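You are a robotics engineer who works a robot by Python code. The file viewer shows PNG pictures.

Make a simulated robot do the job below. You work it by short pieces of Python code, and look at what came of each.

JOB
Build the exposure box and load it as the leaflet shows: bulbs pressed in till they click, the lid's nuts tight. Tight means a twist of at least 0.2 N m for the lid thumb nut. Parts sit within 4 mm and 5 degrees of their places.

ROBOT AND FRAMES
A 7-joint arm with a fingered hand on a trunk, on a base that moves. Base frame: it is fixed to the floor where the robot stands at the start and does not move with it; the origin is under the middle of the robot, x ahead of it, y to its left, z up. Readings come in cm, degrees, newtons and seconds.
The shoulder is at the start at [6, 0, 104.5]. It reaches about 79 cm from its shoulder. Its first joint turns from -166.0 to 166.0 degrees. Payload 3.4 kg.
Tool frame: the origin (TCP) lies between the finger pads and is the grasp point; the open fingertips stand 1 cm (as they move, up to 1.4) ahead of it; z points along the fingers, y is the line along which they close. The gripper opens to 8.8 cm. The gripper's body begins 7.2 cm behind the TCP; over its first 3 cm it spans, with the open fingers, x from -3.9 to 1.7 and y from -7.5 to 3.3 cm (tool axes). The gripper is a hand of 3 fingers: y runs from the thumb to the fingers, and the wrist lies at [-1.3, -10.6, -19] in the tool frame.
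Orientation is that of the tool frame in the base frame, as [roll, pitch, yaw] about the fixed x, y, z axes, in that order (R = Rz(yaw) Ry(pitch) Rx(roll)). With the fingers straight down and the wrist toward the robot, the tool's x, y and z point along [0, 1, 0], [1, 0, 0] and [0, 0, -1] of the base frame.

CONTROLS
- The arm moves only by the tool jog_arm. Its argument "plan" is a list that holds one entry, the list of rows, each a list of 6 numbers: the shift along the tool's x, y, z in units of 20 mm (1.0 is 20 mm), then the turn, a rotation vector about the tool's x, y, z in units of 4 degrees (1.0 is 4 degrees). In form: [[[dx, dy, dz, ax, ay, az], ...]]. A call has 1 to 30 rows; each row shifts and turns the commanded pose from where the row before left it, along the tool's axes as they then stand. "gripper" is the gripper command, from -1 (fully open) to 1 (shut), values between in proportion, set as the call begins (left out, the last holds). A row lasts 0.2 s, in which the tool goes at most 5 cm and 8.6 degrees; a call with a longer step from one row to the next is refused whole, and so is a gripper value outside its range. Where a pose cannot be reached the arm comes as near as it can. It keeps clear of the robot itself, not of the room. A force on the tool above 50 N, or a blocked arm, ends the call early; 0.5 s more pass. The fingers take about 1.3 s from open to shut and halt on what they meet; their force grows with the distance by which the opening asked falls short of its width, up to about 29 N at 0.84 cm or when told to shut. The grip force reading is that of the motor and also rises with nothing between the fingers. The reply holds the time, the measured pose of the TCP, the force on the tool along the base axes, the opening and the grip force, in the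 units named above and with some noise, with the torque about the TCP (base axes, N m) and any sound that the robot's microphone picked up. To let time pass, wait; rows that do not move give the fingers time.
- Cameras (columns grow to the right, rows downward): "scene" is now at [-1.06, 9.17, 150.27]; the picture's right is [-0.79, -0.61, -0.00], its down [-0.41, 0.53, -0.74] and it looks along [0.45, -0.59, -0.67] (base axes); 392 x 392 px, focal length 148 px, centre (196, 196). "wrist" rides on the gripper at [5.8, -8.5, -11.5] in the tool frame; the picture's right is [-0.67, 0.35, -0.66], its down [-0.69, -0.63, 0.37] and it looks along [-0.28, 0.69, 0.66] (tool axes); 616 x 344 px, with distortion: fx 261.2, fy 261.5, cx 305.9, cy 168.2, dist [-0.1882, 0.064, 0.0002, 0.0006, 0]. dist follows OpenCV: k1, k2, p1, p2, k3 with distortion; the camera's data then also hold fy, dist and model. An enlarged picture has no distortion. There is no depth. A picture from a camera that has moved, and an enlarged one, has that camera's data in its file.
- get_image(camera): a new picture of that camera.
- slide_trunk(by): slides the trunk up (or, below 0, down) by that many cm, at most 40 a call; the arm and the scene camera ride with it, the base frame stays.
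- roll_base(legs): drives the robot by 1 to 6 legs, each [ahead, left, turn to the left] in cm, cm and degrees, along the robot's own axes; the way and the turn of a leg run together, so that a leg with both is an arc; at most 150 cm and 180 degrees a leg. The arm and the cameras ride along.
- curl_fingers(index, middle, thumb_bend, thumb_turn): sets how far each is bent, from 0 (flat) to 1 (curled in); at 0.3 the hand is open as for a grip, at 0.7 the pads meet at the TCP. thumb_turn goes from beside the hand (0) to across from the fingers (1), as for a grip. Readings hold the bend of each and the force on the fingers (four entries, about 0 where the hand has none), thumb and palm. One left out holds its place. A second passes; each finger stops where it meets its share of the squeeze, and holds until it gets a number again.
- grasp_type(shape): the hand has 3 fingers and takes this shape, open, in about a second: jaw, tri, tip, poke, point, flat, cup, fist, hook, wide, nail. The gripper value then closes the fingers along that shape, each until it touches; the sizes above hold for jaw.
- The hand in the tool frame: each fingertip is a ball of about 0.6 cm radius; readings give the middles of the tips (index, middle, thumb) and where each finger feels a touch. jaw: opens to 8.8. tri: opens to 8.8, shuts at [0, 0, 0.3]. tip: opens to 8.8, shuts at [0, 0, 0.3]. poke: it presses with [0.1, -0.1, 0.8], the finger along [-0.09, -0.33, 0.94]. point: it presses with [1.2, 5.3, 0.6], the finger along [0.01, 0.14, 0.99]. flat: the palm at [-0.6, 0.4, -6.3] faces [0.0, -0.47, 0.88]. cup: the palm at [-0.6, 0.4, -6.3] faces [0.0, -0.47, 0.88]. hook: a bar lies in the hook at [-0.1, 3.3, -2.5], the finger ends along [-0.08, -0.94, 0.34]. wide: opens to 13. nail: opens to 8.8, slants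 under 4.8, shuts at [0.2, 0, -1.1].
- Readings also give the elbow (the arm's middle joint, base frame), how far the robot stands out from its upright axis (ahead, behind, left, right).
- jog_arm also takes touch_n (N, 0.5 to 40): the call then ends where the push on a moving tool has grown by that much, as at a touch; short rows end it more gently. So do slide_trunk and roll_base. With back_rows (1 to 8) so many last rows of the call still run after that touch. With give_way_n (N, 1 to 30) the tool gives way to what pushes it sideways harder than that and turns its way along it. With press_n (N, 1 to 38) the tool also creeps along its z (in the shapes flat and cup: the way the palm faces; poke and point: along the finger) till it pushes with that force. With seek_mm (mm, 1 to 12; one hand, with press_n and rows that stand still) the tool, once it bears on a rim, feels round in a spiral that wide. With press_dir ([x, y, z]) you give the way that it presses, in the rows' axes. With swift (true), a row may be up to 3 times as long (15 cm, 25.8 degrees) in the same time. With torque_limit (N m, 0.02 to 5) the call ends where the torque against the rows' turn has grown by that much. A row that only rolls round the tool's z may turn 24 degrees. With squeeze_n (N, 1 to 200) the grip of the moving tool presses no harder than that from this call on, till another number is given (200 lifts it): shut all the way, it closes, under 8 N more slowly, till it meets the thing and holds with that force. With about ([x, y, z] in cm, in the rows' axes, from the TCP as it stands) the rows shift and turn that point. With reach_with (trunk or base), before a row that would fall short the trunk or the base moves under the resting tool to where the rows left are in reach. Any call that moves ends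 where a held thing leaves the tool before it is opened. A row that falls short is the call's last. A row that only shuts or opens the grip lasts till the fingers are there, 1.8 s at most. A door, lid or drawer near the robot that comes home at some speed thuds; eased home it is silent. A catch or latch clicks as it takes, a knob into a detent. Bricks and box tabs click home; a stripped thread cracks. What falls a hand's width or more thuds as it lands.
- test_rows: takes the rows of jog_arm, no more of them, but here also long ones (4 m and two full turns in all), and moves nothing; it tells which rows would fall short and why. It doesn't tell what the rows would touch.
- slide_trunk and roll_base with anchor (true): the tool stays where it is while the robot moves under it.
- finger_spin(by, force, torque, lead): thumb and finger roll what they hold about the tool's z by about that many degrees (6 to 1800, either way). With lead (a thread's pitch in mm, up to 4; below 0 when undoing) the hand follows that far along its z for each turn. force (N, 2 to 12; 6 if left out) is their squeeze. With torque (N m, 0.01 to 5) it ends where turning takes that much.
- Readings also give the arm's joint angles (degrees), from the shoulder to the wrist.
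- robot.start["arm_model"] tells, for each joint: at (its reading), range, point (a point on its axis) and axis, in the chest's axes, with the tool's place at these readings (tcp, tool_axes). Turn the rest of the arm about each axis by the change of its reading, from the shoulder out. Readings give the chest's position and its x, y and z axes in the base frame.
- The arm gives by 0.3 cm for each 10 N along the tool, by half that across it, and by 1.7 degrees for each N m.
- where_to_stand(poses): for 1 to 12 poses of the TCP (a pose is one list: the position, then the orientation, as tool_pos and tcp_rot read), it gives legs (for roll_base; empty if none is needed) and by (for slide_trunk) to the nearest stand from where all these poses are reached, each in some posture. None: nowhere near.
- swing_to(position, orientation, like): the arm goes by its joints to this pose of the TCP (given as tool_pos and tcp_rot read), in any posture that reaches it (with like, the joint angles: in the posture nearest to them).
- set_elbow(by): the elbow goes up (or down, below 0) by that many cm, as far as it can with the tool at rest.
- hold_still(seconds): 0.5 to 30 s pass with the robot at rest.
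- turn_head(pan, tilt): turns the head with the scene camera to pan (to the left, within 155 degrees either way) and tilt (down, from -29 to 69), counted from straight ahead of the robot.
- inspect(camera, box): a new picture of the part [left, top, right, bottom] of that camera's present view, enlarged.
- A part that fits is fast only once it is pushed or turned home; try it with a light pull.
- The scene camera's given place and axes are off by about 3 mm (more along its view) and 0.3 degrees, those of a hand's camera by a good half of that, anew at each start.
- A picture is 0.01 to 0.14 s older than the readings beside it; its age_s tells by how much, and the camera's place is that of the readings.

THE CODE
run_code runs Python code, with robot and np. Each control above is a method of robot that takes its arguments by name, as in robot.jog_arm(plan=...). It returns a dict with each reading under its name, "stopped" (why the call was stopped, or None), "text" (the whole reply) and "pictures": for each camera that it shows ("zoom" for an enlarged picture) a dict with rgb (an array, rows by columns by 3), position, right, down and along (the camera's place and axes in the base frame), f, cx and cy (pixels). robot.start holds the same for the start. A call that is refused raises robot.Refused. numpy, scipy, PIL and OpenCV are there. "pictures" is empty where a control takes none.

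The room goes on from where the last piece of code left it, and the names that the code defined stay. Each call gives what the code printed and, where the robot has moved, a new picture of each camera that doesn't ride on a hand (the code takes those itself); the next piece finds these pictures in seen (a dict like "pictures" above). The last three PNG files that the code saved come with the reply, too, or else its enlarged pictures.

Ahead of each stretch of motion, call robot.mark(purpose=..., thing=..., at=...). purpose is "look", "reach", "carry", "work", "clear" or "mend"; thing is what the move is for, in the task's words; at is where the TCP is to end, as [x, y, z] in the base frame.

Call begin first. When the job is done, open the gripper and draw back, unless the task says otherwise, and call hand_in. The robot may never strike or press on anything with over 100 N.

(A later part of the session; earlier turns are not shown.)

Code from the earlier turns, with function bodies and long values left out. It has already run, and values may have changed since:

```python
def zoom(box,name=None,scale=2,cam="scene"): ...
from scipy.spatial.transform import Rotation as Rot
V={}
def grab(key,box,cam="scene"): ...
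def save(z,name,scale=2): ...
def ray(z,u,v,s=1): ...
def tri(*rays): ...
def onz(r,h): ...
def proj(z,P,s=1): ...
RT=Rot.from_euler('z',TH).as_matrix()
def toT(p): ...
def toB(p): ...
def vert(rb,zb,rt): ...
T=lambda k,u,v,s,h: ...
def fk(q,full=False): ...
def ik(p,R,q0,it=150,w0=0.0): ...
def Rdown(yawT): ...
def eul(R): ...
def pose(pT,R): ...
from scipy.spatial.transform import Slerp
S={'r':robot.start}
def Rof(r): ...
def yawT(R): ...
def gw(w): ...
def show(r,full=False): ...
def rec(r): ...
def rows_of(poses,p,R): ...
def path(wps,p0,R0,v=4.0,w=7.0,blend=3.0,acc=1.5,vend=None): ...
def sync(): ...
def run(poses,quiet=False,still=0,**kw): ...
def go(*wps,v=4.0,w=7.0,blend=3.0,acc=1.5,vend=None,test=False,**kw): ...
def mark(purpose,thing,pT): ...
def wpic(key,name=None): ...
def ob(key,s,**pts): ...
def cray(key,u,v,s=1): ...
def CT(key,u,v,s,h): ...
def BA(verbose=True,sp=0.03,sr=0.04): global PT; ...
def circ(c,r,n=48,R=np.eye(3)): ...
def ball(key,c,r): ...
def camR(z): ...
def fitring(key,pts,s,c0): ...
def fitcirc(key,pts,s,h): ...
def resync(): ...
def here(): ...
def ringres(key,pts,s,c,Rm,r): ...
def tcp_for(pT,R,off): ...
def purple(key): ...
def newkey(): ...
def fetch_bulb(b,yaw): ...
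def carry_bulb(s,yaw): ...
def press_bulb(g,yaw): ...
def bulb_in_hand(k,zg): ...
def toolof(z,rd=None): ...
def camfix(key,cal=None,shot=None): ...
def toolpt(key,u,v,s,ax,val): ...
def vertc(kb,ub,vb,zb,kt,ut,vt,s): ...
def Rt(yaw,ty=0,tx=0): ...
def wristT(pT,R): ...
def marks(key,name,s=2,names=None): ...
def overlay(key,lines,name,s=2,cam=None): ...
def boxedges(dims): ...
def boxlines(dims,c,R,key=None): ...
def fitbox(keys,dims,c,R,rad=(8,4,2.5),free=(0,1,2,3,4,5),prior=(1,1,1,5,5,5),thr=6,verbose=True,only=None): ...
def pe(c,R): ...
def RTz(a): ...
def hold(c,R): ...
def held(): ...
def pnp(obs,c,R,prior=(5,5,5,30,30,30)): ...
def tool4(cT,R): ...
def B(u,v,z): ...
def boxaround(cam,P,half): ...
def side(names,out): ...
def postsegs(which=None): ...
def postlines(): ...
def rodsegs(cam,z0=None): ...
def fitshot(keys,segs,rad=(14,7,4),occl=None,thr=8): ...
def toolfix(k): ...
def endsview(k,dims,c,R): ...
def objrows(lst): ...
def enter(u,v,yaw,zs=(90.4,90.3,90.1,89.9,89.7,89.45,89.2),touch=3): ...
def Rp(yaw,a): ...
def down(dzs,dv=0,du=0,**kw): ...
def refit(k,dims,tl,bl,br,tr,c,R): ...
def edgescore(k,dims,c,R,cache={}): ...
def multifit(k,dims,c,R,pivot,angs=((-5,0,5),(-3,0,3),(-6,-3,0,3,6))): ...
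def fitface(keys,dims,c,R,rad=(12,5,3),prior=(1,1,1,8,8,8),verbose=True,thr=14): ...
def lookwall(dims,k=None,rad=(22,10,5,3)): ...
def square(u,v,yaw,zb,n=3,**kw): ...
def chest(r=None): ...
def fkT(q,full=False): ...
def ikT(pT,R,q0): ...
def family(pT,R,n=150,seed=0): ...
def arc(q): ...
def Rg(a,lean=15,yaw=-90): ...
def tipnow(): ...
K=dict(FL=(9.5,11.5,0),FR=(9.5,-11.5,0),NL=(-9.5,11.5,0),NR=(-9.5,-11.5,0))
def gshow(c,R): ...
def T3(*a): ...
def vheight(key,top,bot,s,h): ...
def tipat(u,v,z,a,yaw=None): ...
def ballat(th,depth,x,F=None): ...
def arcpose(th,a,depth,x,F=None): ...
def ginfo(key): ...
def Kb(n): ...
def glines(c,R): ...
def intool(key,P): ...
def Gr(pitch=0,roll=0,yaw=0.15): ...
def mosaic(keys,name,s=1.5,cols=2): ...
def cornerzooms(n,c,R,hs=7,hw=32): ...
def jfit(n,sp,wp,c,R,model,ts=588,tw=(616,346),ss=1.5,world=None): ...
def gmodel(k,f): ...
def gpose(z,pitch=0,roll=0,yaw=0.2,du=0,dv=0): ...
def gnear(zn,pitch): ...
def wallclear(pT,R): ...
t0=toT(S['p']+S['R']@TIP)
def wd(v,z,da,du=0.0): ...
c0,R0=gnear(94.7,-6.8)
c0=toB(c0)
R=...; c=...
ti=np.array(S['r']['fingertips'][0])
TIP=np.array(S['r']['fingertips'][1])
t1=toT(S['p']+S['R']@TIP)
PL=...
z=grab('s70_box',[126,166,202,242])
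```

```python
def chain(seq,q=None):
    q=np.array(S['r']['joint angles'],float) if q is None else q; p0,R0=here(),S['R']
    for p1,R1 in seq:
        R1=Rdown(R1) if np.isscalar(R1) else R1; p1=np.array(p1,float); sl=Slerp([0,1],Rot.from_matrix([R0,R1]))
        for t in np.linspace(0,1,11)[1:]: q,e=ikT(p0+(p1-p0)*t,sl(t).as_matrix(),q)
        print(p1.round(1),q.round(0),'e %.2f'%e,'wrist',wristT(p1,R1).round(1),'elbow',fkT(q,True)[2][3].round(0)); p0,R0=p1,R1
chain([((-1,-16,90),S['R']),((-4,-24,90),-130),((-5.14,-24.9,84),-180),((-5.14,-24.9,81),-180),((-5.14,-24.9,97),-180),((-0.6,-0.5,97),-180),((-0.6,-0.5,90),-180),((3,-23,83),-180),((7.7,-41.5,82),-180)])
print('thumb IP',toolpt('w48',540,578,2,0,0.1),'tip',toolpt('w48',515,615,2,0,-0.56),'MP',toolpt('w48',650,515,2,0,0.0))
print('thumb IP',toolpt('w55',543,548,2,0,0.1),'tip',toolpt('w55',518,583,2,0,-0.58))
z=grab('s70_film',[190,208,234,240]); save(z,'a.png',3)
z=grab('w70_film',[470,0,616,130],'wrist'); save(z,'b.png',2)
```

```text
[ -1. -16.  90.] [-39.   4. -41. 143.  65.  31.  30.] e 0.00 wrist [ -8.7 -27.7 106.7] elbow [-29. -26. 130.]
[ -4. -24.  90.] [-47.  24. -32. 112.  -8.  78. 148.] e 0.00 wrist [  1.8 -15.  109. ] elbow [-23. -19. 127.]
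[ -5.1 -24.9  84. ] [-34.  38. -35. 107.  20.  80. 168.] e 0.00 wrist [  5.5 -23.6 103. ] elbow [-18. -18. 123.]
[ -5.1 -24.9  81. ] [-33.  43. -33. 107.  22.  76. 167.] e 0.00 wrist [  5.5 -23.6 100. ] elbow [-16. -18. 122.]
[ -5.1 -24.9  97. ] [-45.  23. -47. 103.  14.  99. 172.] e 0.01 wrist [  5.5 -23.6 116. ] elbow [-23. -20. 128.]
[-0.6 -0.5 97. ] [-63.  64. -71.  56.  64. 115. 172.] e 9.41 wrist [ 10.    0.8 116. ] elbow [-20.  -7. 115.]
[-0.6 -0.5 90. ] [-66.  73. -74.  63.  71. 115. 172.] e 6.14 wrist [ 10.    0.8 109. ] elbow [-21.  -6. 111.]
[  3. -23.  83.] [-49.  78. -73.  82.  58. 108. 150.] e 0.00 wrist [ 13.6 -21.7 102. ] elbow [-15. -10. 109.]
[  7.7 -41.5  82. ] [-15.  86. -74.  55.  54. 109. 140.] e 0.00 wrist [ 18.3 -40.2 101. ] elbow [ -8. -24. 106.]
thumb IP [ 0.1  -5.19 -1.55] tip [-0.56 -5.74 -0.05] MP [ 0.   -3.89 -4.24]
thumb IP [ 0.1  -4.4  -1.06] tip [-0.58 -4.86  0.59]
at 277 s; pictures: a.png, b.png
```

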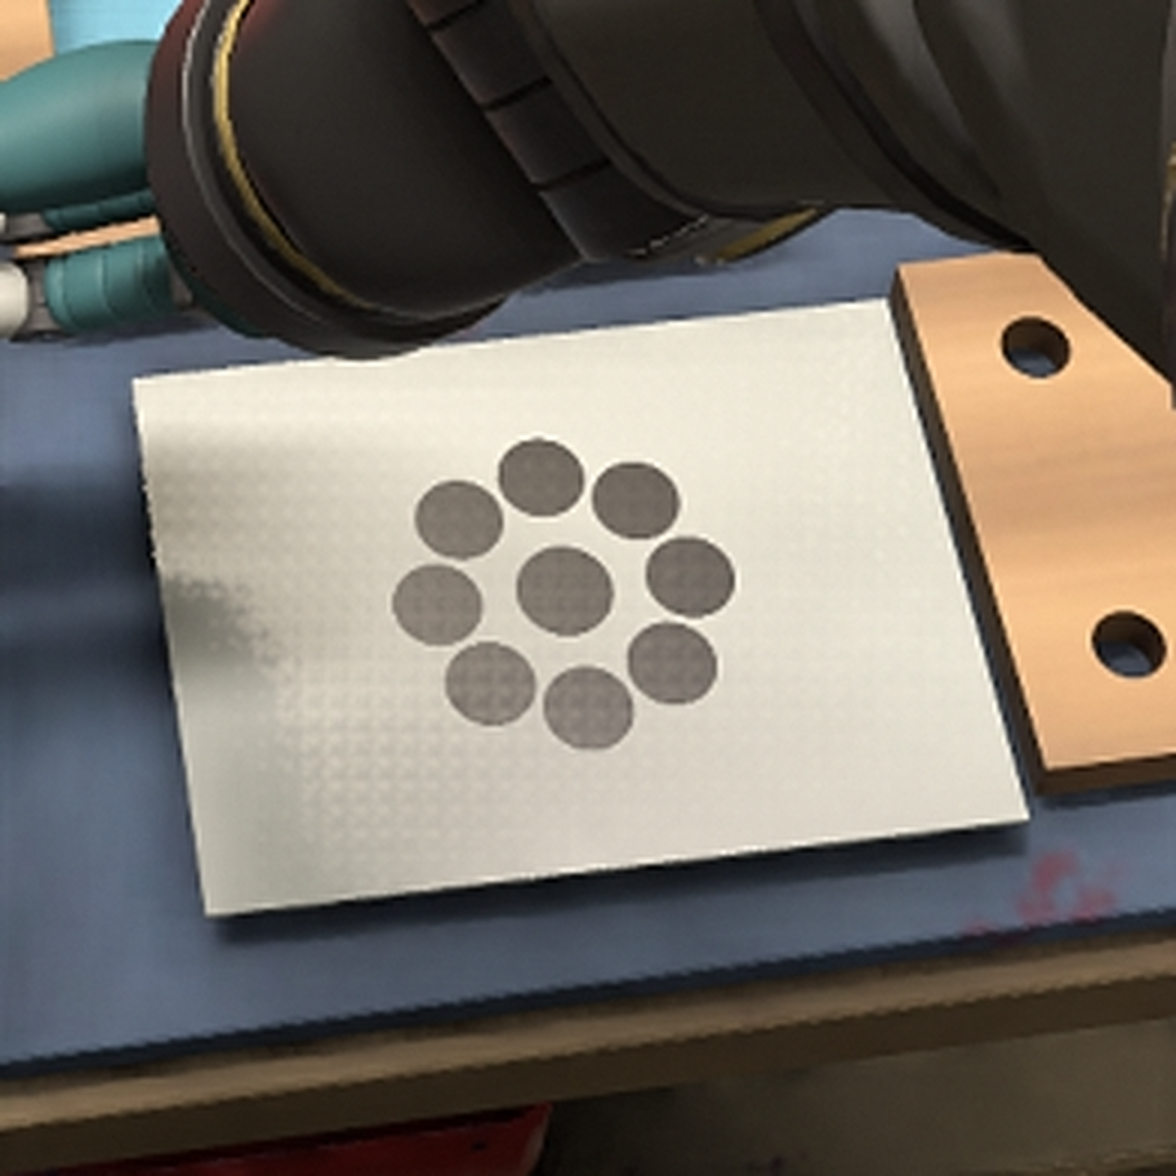

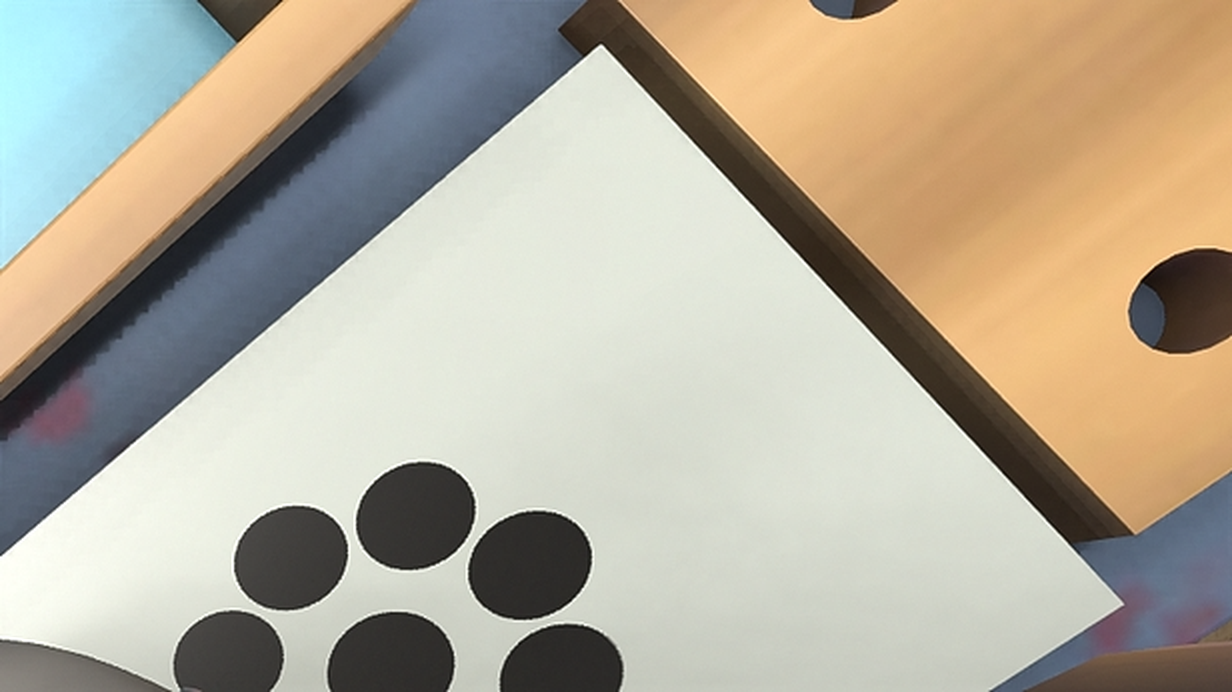

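```python
resync(); h=here()
W=[(h+[0.2,-3.2,0.0],S['R']),((3.5,-21,91),Rot.from_matrix([S['R'],Rdown(0)]).mean().as_matrix()),((1.6,-24.9,89),Rdown(-0.7))]
chain(W)
go(*W,v=3.5,blend=2,test=True)
```

```text
[ -0.5 -15.2  89.6] [-40.   6. -40. 141.  68.  31.  29.] e 0.00 wrist [ -8.1 -26.9 106.3] elbow [-28. -25. 130.]
[  3.5 -21.   91. ] [-42.   7. -43. 130.  35.  25.  15.] e 0.00 wrist [ -3.7 -27.3 110.6] elbow [-28. -25. 130.]
[  1.6 -24.9  89. ] [-73.  -0. -70. 143. -82.   2.  85.] e 0.01 wrist [ -9.  -26.1 108. ] elbow [-30. -27. 131.]
17 every row is in reach
fingertips at the last pose, as now bent (base frame): [[48.5, -30.2, 88.7], [47.5, -31.2, 89.2], [45.7, -29.6, 88.7]]
at 277 s; pictures: scene
```

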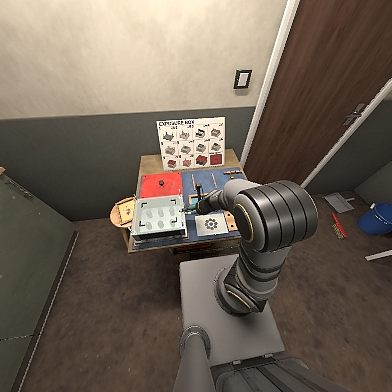

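```python
W=[(h+[0.2,-3.2,0.0],S['R']),((4.5,-22.5,91),Rdown(-62))]
chain(W)
mark('clear','glass',W[-1][0])
go(*W,v=3.5,blend=2,gripper=None) if False else go(*W,v=3.5,blend=2)
mark('reach','film',here()-[10,0,0])
rec(robot.roll_base(legs=[[-10,0,0]])); show(S['r'],True); resync(); print(here())
chain([((-5.14,-24.9,87),-0.7),((-5.14,-24.9,80.7),-0.7),((-5,-24,96),0),((-0.6,-0.5,97),0),((-0.6,-0.5,89.5),0)])
```

```text
[ -0.5 -15.2  89.6] [-40.   6. -40. 141.  68.  31.  29.] e 0.00 wrist [ -8.1 -26.9 106.3] elbow [-28. -25. 130.]
[  4.5 -22.5  91. ] [-69.  22. -51. 118. -28.  45. 102.] e 0.00 wrist [ -1.6 -13.8 110. ] elbow [-27. -17. 128.]
t279.9 T [  4.41 -22.49  90.94] yaw -62.1 z [-0.003, -0.002, -1.0] F [ 1.2  -0.22  0.2 ] M [-0.02 -0.03  0.01] w 1.31 gf 0.2 stop: None | joints allow a turn about the tool's z of: [130.0, -50.0]
time: 281.3
tool_pos: [42.18, -25.23, 90.95]
tcp_rot: [-179.8, -0.1, 3.6]
contact_force: [0.0, -1.1, 0.5]
ft_torque: [0.01, 0.02, 0.01]
grip_width: 1.31
gripper_force: 0.1
shape: fingers
bend: [0.7, 0.73, 0.6, 1.0]
finger forces: [0.0, 0.0, 0.1, 0.0, 0.0, 0.1]
fingertips: [[0.49, 0.63, 0.31], [-0.82, 0.14, -0.21], [-0.25, -2.11, 0.27]]
joint angles: [-70.0, 23.4, -53.2, 118.2, -25.8, 45.0, 100.6]
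elbow: [16.05, -6.75, 127.57]
trunk travel left (down, up): [-51.9, 7.1]
robot x, y, heading: [-0.01, -11.44, -24.2]
stands out: [47.6, 27.0, 27.8, 28.1]
chest position: [-0.09, -11.33, 104.51]
chest axes: [[0.913, -0.4079, 0.0006], [0.4079, 0.913, -0.0008], [-0.0002, 0.001, 1.0]]
head pan, tilt: [-8.0, 52.0]
[ -5.7  -22.48  90.94]
[ -5.1 -24.9  87. ] [-43.  13. -42. 136. -63.  -6.  70.] e 0.01 wrist [-15.8 -26.1 106. ] elbow [-36. -23. 129.]
[ -5.1 -24.9  80.7] [-50.  34. -49. 135. -43. -23.  62.] e 0.00 wrist [-15.8 -26.1  99.7] elbow [-31. -16. 125.]
[ -5. -24.  96.] [ 20.  -5.  23. 131.  -1.  16.   5.] e 0.00 wrist [-15.6 -25.3 115. ] elbow [-43. -26. 131.]
[-0.6 -0.5 97. ] [ -5.  26.  40.  97. -59.  46.  75.] e 0.00 wrist [-11.2  -1.8 116. ] elbow [-30. -24. 127.]
[-0.6 -0.5 89.5] [-10.  33.  34. 101. -72.  40.  89.] e 0.00 wrist [-11.2  -1.8 108.5] elbow [-28. -22. 125.]
at 281 s; pictures: scene
```

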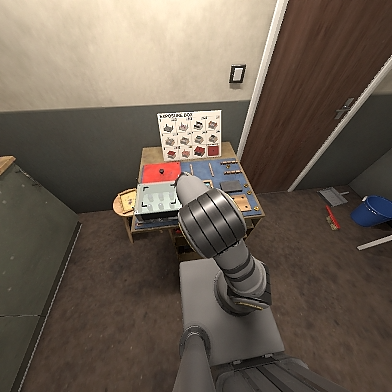

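```python
def gww(w): return float(np.clip(1-2*w/13,-1,1))
mark('reach','film',(-5.3,-24.9,80.8))
rec(robot.grasp_type(shape='wide')); print(S['r']['fingertips'],S['r']['grip_width'])
go(((-5.3,-24.9,84.8),-0.7),v=3,w=7,gripper=gww(11.9),squeeze_n=4,still=2)
show(S['r'],True)
wpic('w71','a.png'); z=grab('s71_film',[176,170,240,234]); save(z,'c.png',3)
```

```text
[[0.47, 6.91, -1.12], [-0.83, 6.74, -0.84], [-0.13, -6.97, -1.18]] 12.74
t284.9 T [ -5.27 -25.    84.95] yaw -1.0 z [-0.0, -0.002, -1.0] F [ 0.34 -0.51 -0.1 ] M [-0.03 -0.01 -0.04] w 11.96 gf 0.1 stop: None | mean force: [0.01, 0.16, -0.28] / joints allow a turn about the tool's z of: [200.0, -340.0]
time: 284.9
tool_pos: [41.57, -27.74, 84.95]
tcp_rot: [-180.0, 0.1, 64.6]
contact_force: [0.1, -0.6, -0.1]
mean force: [0.01, 0.16, -0.28]
ft_torque: [-0.03, 0.0, -0.04]
grip_width: 11.96
gripper_force: 0.1
shape: wide
bend: [0.18, 0.19, 0.0, 1.0]
finger forces: [0.0, 0.0, 0.0, 0.0, 0.0, 0.0]
fingertips: [[0.46, 6.46, -0.83], [-0.93, 6.63, -0.77], [-0.04, -6.63, -0.8]]
joint angles: [-54.7, 23.3, -54.5, 135.9, -58.6, -14.8, 72.1]
elbow: [17.32, -10.1, 127.37]
joints allow a turn about the tool's z of: [200.0, -340.0]
trunk travel left (down, up): [-51.9, 7.1]
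robot x, y, heading: [-0.01, -11.45, -24.2]
stands out: [52.5, 27.0, 27.8, 28.1]
chest position: [-0.06, -11.36, 104.51]
chest axes: [[0.913, -0.4079, 0.0004], [0.4079, 0.913, -0.0007], [0.0, 0.0008, 1.0]]
head pan, tilt: [-8.0, 52.0]
at 285 s; pictures: scene, a.png, c.png
```

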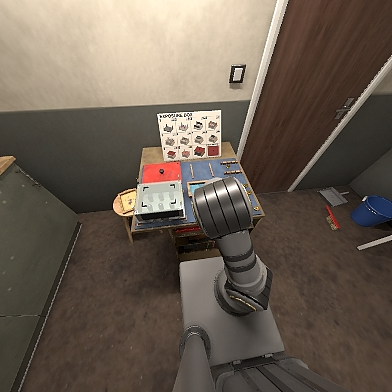

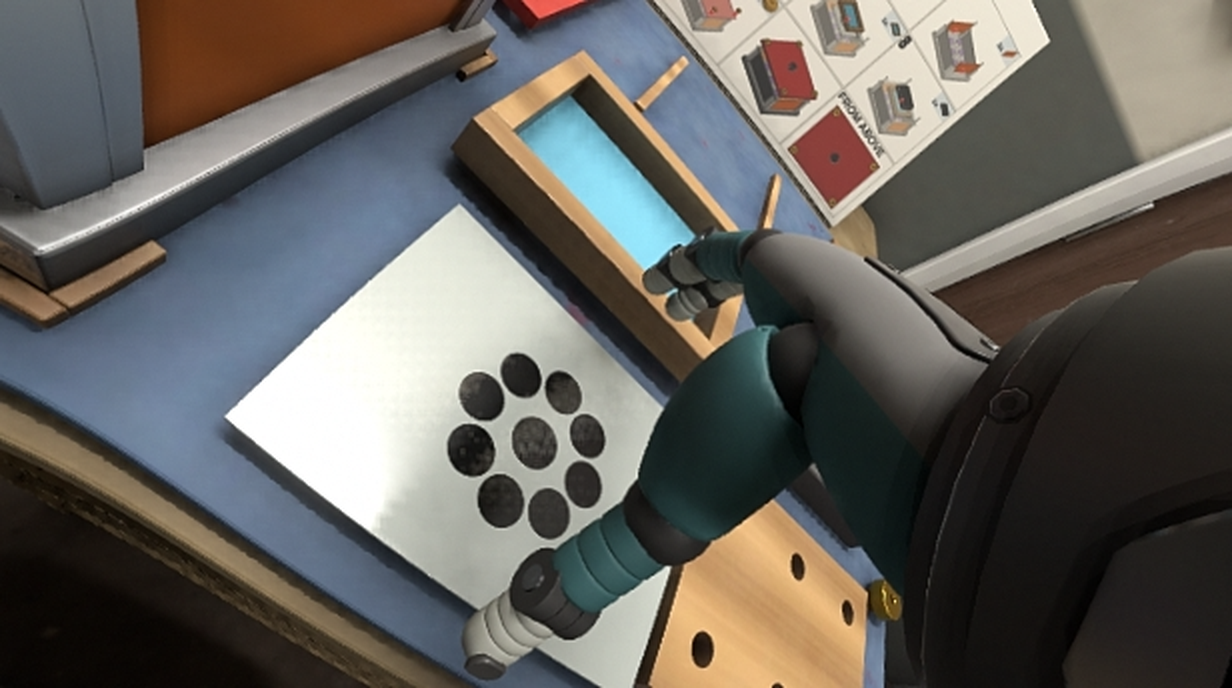

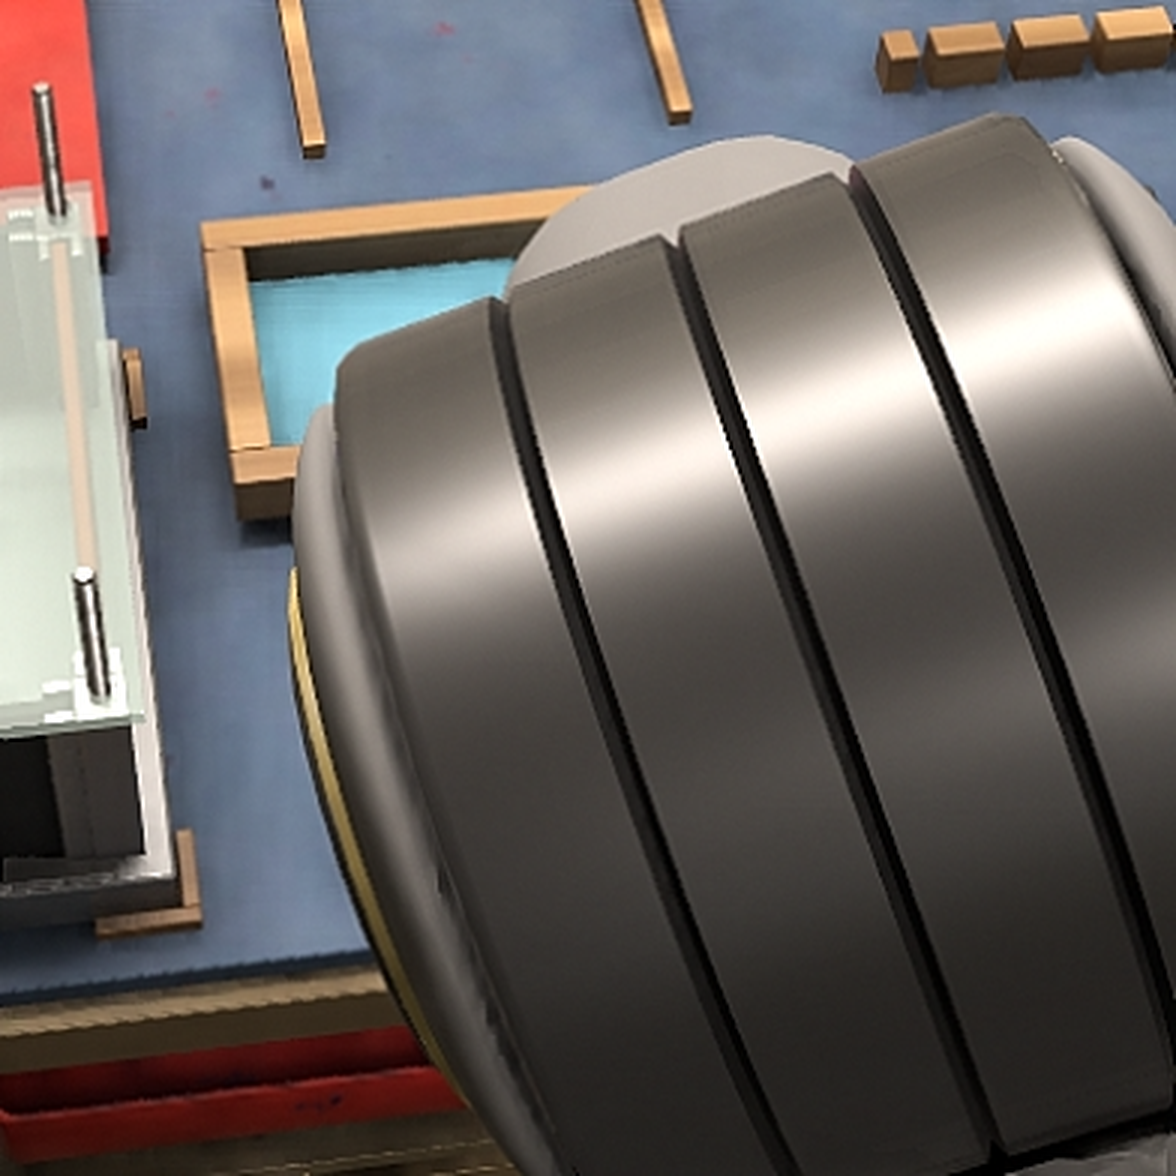

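```python
print('FL',CT('w71',460,204,2,81.84),'NL',CT('w71',225,416,2,81.84),'centre',CT('w71',534,442,2,81.84), toT(toolof(V['w71'])[0]))
z=grab('w71_f',[310,105,390,170],'wrist'); save(z,'a.png',2)
z=grab('w71_t',[220,240,350,344],'wrist'); save(z,'b.png',2)
z=grab('w71_e',[90,185,170,245],'wrist'); save(z,'c.png',2)
```

```text
FL [  0.45 -17.64  81.84] NL [-10.54 -17.52  81.84] centre [ -5.13 -25.03  81.84] [ -5.27 -25.04  84.93]
at 285 s; pictures: a.png, b.png, c.png
```

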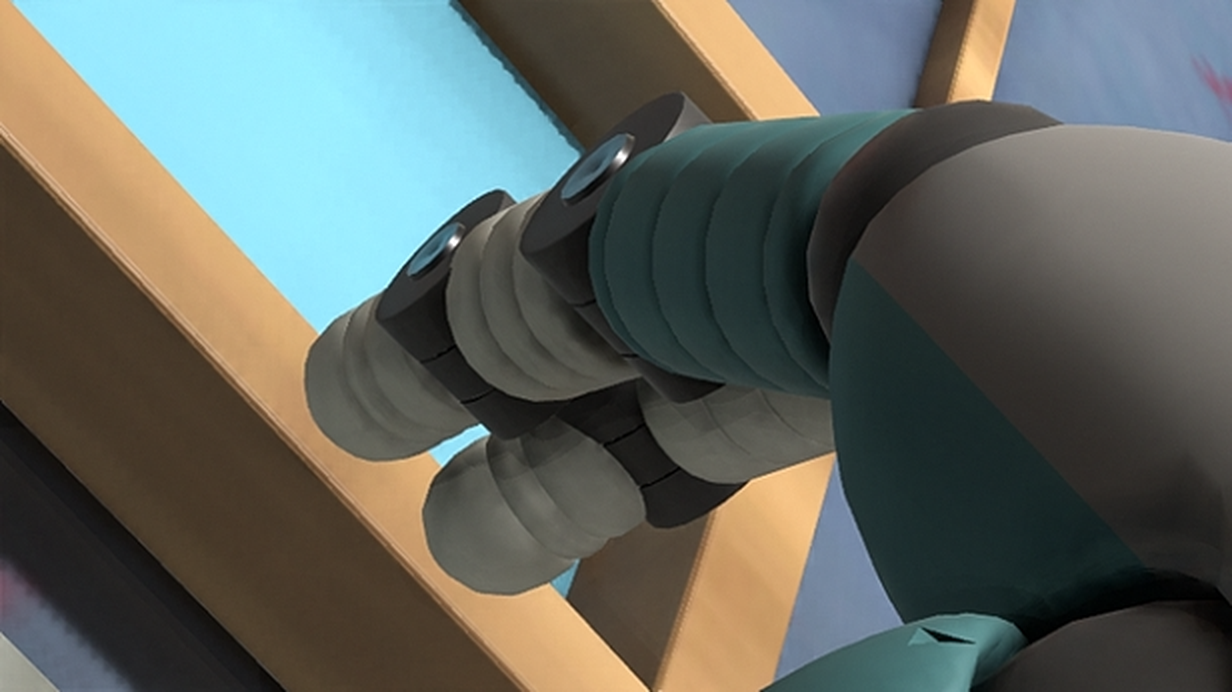

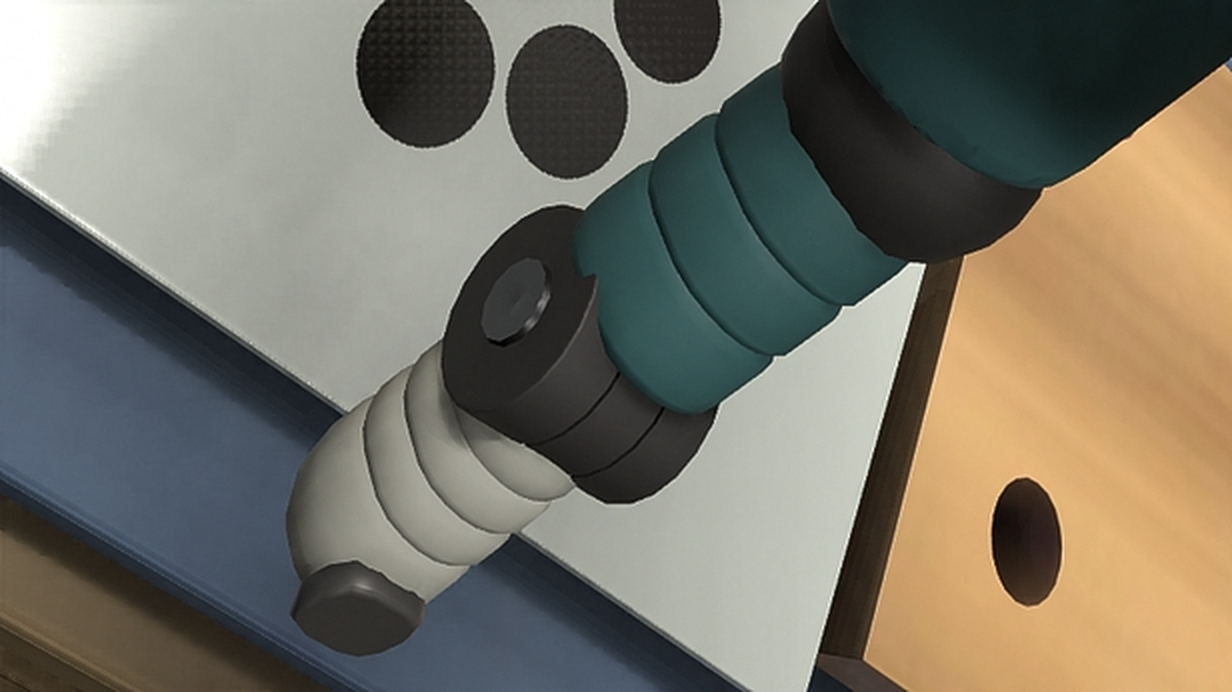

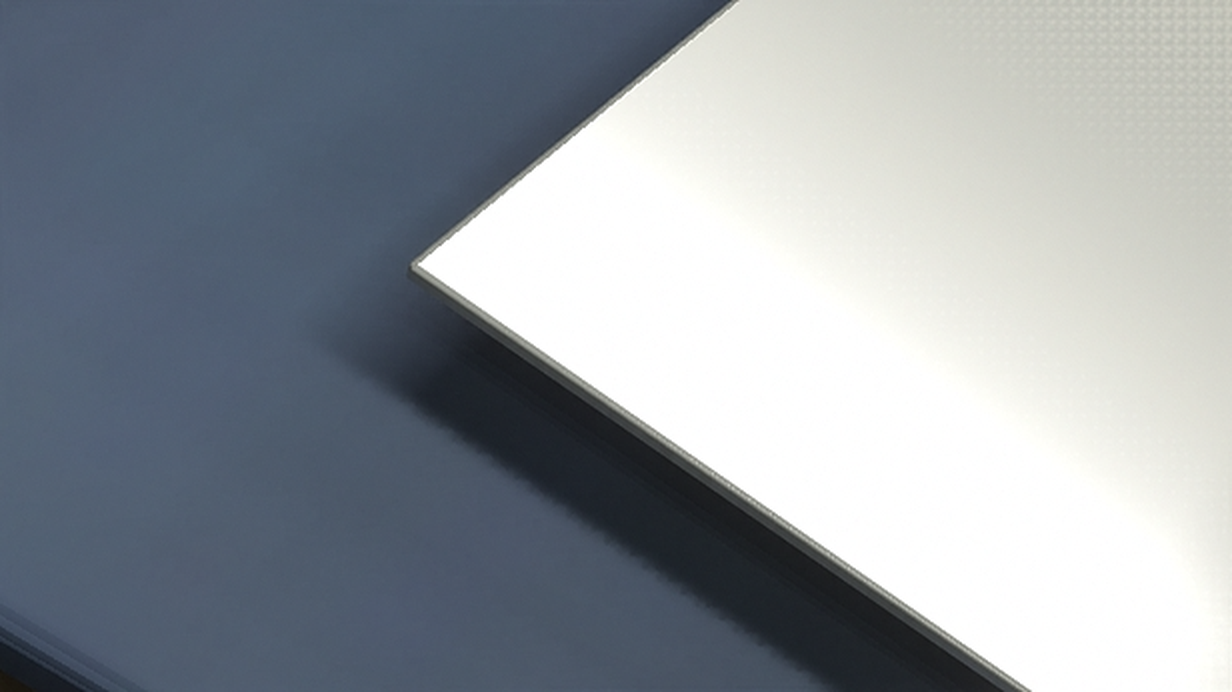

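```python
for nm,a,b in (('idx',toolpt('w71_f',436,252,2,0,1.05),toolpt('w71_f',382,385,2,0,0.46)),('idx mid',toolpt('w71_f',598,168,2,0,1.15),toolpt('w71_f',436,252,2,0,1.05)),('mid',toolpt('w71_f',655,445,2,0,-0.93),toolpt('w71_f',500,515,2,0,-0.93)),('thumb',toolpt('w71_t',516,300,2,0,0.68),toolpt('w71_t',378,522,2,0,-0.04)),('thumb2',toolpt('w71_t',585,365,2,0,-0.02),toolpt('w71_t',378,522,2,0,-0.04))):
    d=b-a; print(nm,a.round(2),b.round(2),'splay %.0f'%np.degrees(np.arctan2(d[1]*np.sign(b[1]),d[2])))
print('nail',toolpt('w71_t',357,612,2,0,-0.04))
```

```text
idx [ 1.05  6.57 -1.6 ] [ 0.46  6.49 -0.58] splay -4
idx mid [ 1.15  5.86 -3.36] [ 1.05  6.57 -1.6 ] splay 22
mid [-0.93  6.42 -2.01] [-0.93  6.64 -0.48] splay 8
thumb [ 0.68 -5.54 -2.33] [-0.04 -6.67 -0.57] splay 33
thumb2 [-0.02 -5.6  -2.31] [-0.04 -6.67 -0.57] splay 32
nail [-0.04 -7.21 -0.87]
at 285 s; pictures: none, as the robot has not moved
```

```python
resync()
Rf=Rt(-0.65,0,2.6)
go(((-5.35,-24.78,82.6),Rf),((-5.35,-24.76,81.56),Rf),v=1.5,acc=0.8,vend=0.4,blend=0.5,squeeze_n=3,still=1)
print(tipnow(),S['r']['finger forces'])
rec(robot.curl_fingers(index=0.195,middle=0.215,thumb_bend=0.26)); show(S['r'],True); print(tipnow())
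wpic('w72','a.png')
z=grab('w72_f',[300,105,400,180],'wrist'); save(z,'b.png',2)
z=grab('w72_t',[220,240,350,344],'wrist'); save(z,'c.png',2)
```

```text
t286.3 T [ -5.25 -24.67  81.52] yaw -0.5 z [-0.045, -0.001, -0.999] F [ 0.44 -0.24  0.  ] M [ 0.02 -0.   -0.05] w 11.96 gf 0.0 stop: None | joints allow a turn about the tool's z of: [200.0, -340.0]
[array([  1.25, -24.27,  82.06]), array([  1.4 , -25.66,  81.99]), array([-11.83, -24.65,  82.62])] [0.0, 0.0, 0.0, 0.0, 0.0, 0.0]
time: 287.5
tool_pos: [41.73, -27.43, 81.54]
tcp_rot: [-177.4, 0.1, 65.1]
contact_force: [0.1, 1.0, -0.5]
mean force: [0.21, 0.08, 0.44]
ft_torque: [0.01, 0.01, -0.02]
grip_width: 10.67
gripper_force: 1.5
shape: fingers
bend: [0.19, 0.21, 0.08, 1.0]
finger forces: [0.9, 0.6, 0.0, 0.0, 1.7, 0.0]
fingertips: [[0.62, 6.46, -0.62], [-0.86, 6.36, -0.54], [-0.72, -5.74, -0.18]]
touch: [[0.64, 5.85, -0.73], [-0.86, 5.89, -0.49], [-0.6, -5.07, -0.2]]
joint angles: [-50.4, 31.7, -49.5, 133.5, -55.9, -19.3, 73.2]
elbow: [20.22, -9.16, 125.43]
trunk travel left (down, up): [-51.9, 7.1]
robot x, y, heading: [-0.01, -11.45, -24.2]
stands out: [52.3, 27.0, 27.8, 28.1]
chest position: [-0.06, -11.36, 104.52]
chest axes: [[0.913, -0.4079, 0.0004], [0.4079, 0.913, -0.0008], [-0.0001, 0.0009, 1.0]]
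head pan, tilt: [-8.0, 52.0]
[array([  1.23, -24.09,  81.87]), array([  1.12, -25.57,  81.79]), array([-10.99, -25.32,  81.98])]
at 287 s; pictures: scene, a.png, b.png, c.png
```

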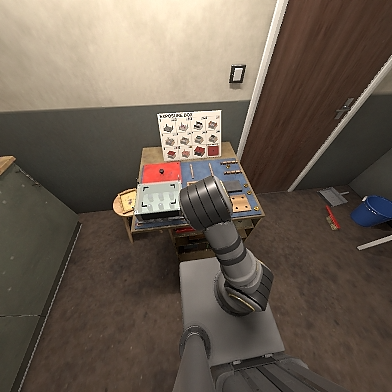

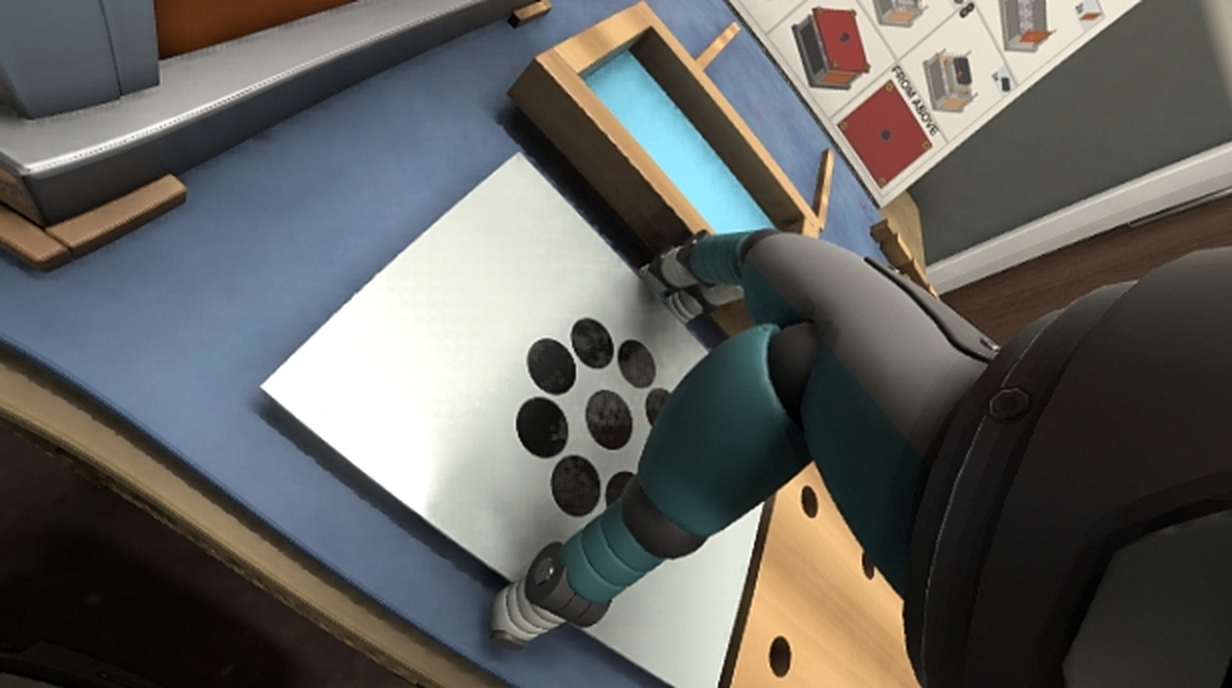

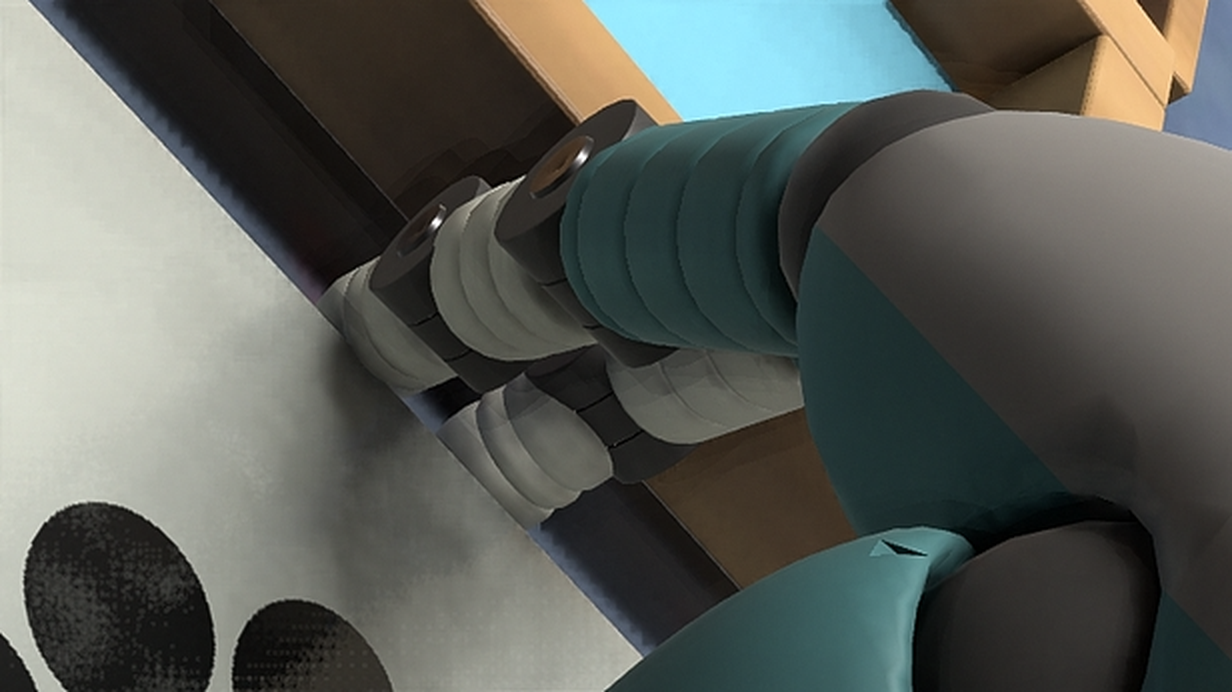

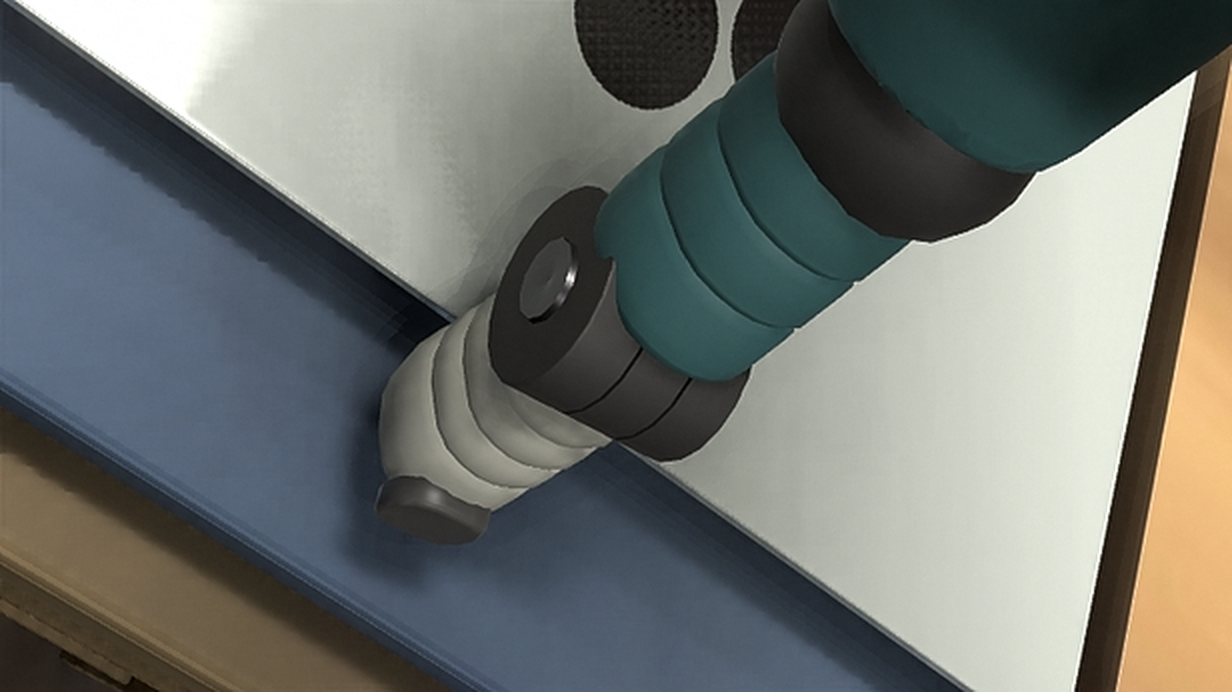

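```python
FK=dict(FL=(5.5,7.5,0),FR=(5.5,-7.5,0),NL=(-5.5,7.5,0),NR=(-5.5,-7.5,0))
print([CT('w72',u,v,2,81.84).round(2) for u,v in ((520,152),(260,386),(609,419))])
mark('carry','film',(-0.8,-0.3,90.3))
h=here()
run([(toB(h+[0,0,dz]),S['R']) for dz in (0.2,0.6,1.1,1.5)],still=3)
print(S['r']['finger forces'])
wpic('w73','a.png')
z=grab('w73_t',[220,240,350,344],'wrist'); save(z,'c.png',2)
z=grab('w73_f',[300,105,400,180],'wrist'); save(z,'b.png',2)
```

```text
[array([  0.45, -17.57,  81.84]), array([-10.48, -17.6 ,  81.84]), array([ -4.97, -25.01,  81.84])]
t288.8 T [ -5.3  -24.58  82.46] yaw -0.5 z [-0.045, -0.001, -0.999] F [ 0.99  0.23 -0.2 ] M [ 0.01 -0.03 -0.01] w 10.18 gf 0.1 stop: stopped in row 5: the held thing left the tool; the commanded pose is now the measured one | touch: [-, [-0.9, 5.88, 0.23], -] / joints allow a turn about the tool's z of: [200.0, -340.0] / stopped in row 5: the held thing left the tool; the commanded pose is now the measured one
[0.0, 0.1, 0.0, 0.0, 0.1, 0.0]
at 289 s; pictures: scene, a.png, c.png, b.png
```

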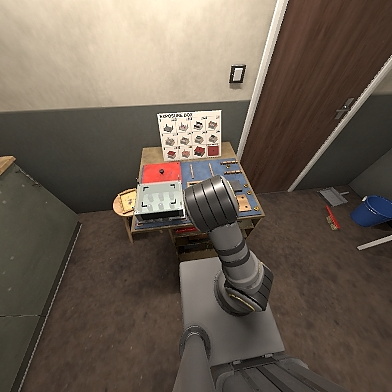

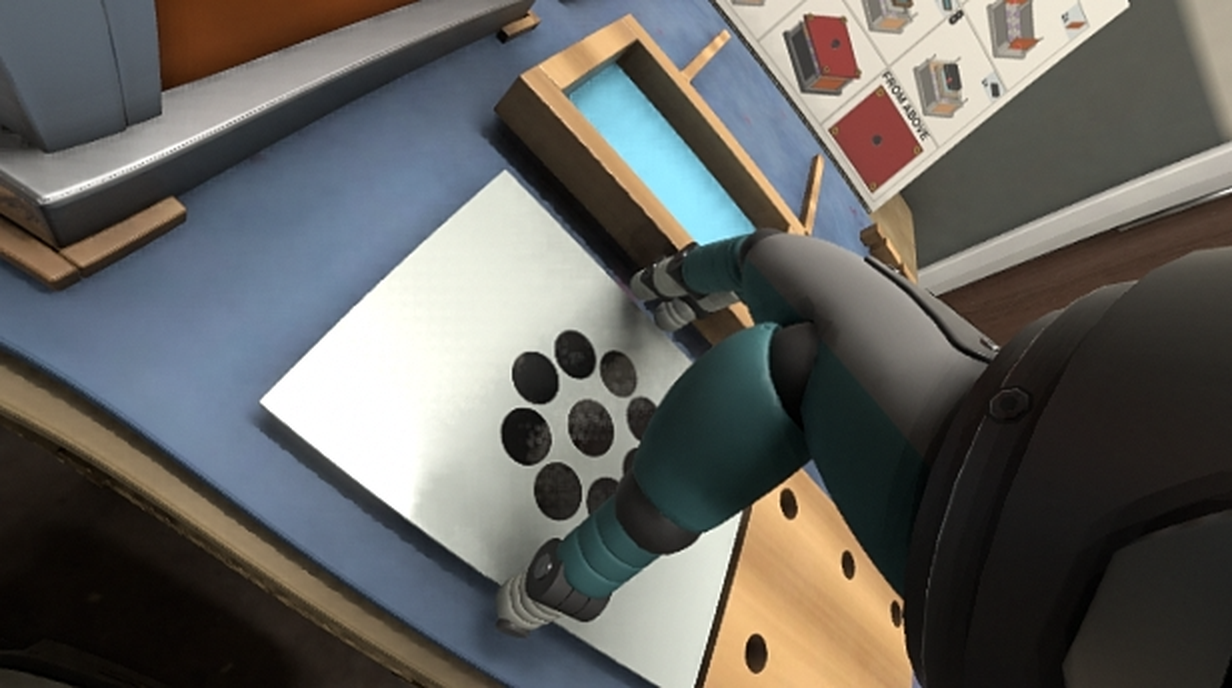

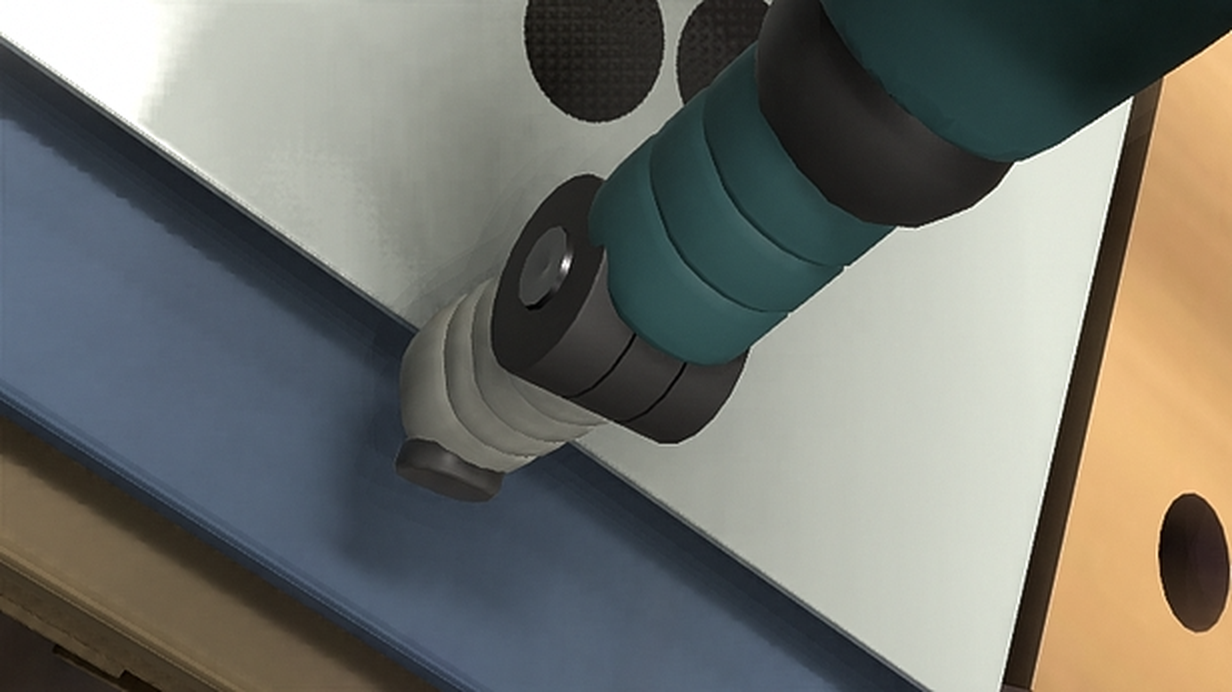

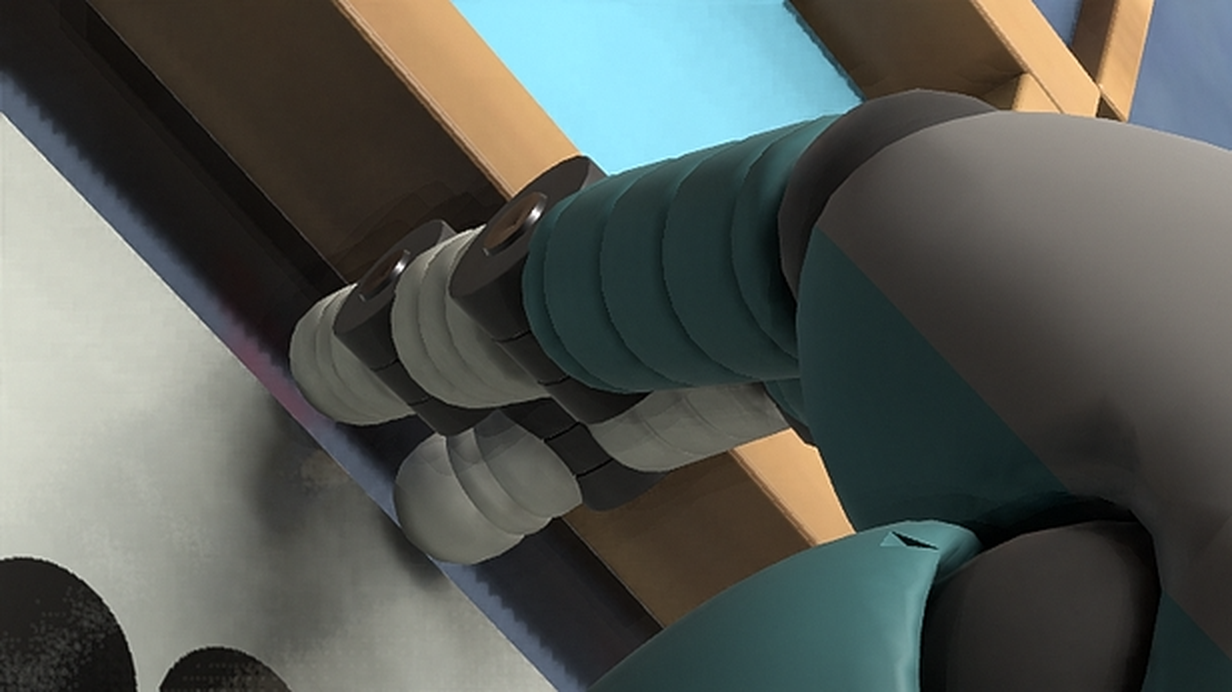

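```python
print(S['r']['text'])
print([CT('w73',u,v,2,81.84).round(2) for u,v in ((507,170),(260,402),(591,427))], toT(toolof(V['w73'])[0]))
print('w72 visual: idx',toolpt('w72_f',385,325,2,0,0.62),'thumb',toolpt('w72_t',462,420,2,0,-0.72))
```

```text
time: 288.8
tool_pos: [41.72, -27.34, 82.46]
tcp_rot: [-177.4, 0.1, 65.1]
contact_force: [1.0, -0.2, -0.2]
ft_torque: [0.0, -0.03, -0.01]
grip_width: 10.18
gripper_force: 0.1
shape: fingers
bend: [0.19, 0.22, 0.11, 1.0]
finger forces: [0.0, 0.1, 0.0, 0.0, 0.1, 0.0]
fingertips: [[0.63, 6.18, -0.44], [-0.84, 6.19, -0.25], [-0.59, -5.49, -0.08]]
touch: [-, [-0.9, 5.88, 0.23], -]
joint angles: [-50.7, 28.9, -50.1, 133.8, -59.7, -17.4, 75.4]
elbow: [19.78, -9.57, 126.49]
joints allow a turn about the tool's z of: [200.0, -340.0]
trunk travel left (down, up): [-51.9, 7.1]
robot x, y, heading: [-0.0, -11.45, -24.2]
stands out: [52.0, 27.0, 27.8, 28.1]
chest position: [-0.05, -11.36, 104.54]
chest axes: [[0.913, -0.4079, 0.0003], [0.4079, 0.913, -0.0008], [0.0, 0.0008, 1.0]]
head pan, tilt: [-8.0, 52.0]
stopped in row 5: the held thing left the tool; the commanded pose is now the measured one
[array([  0.39, -17.64,  81.84]), array([-10.52, -17.73,  81.84]), array([ -5.  , -25.06,  81.84])] [ -5.34 -24.64  82.46]
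w72 visual: idx [ 0.62  6.6  -0.38] thumb [-0.72 -5.62  0.22]
at 289 s; pictures: none, as the robot has not moved
```

```python
resync(); h=here()
def Rf_(a,yaw=0.3): return Rt(yaw,0,90-a)
print((RT.T@Rf_(80))[:,1:].round(2))
TF=np.array([-0.1,6.19,-0.3])
p1=tcp_for((1.3,-25.05,0),Rf_(80),TF); p1[2]=82.72; print(p1, (p1+RT.T@Rf_(80)@TF))
mark('mend','film',p1)
run([(toB(h+[0.15,-0.1,0.3]),Rf_(86.5)),(toB(p1+[0,0,0.45]),Rf_(83)),(toB(p1+[0,0,0.2]),Rf_(80.5)),(toB(p1),Rf_(80))],still=2,squeeze_n=8)
print(tipnow(),S['r']['finger forces'])
wpic('w74','a.png'); z=grab('w74_f',[290,105,400,190],'wrist'); save(z,'b.png',2)
```

```text
[[ 0.98 -0.17]
 [ 0.01 -0.  ]
 [-0.17 -0.98]]
[ -4.85 -24.98  82.72] [  1.3  -25.05  81.94]
t290.3 T [ -4.77 -25.06  82.9 ] yaw 0.6 z [-0.172, -0.0, -0.985] F [0.05 0.13 0.8 ] M [-0.01 -0.   -0.01] w 10.28 gf 0.1 stop: None | mean force: [0.22, -0.29, 0.24] / joints allow a turn about the tool's z of: [30.0, -340.0]
[array([  1.55, -24.28,  82.17]), array([  1.41, -25.91,  81.71]), array([-10.16, -25.71,  83.92])] [0.0, 0.1, 0.0, 0.1, 0.1, 0.0]
at 290 s; pictures: scene, a.png, b.png
```

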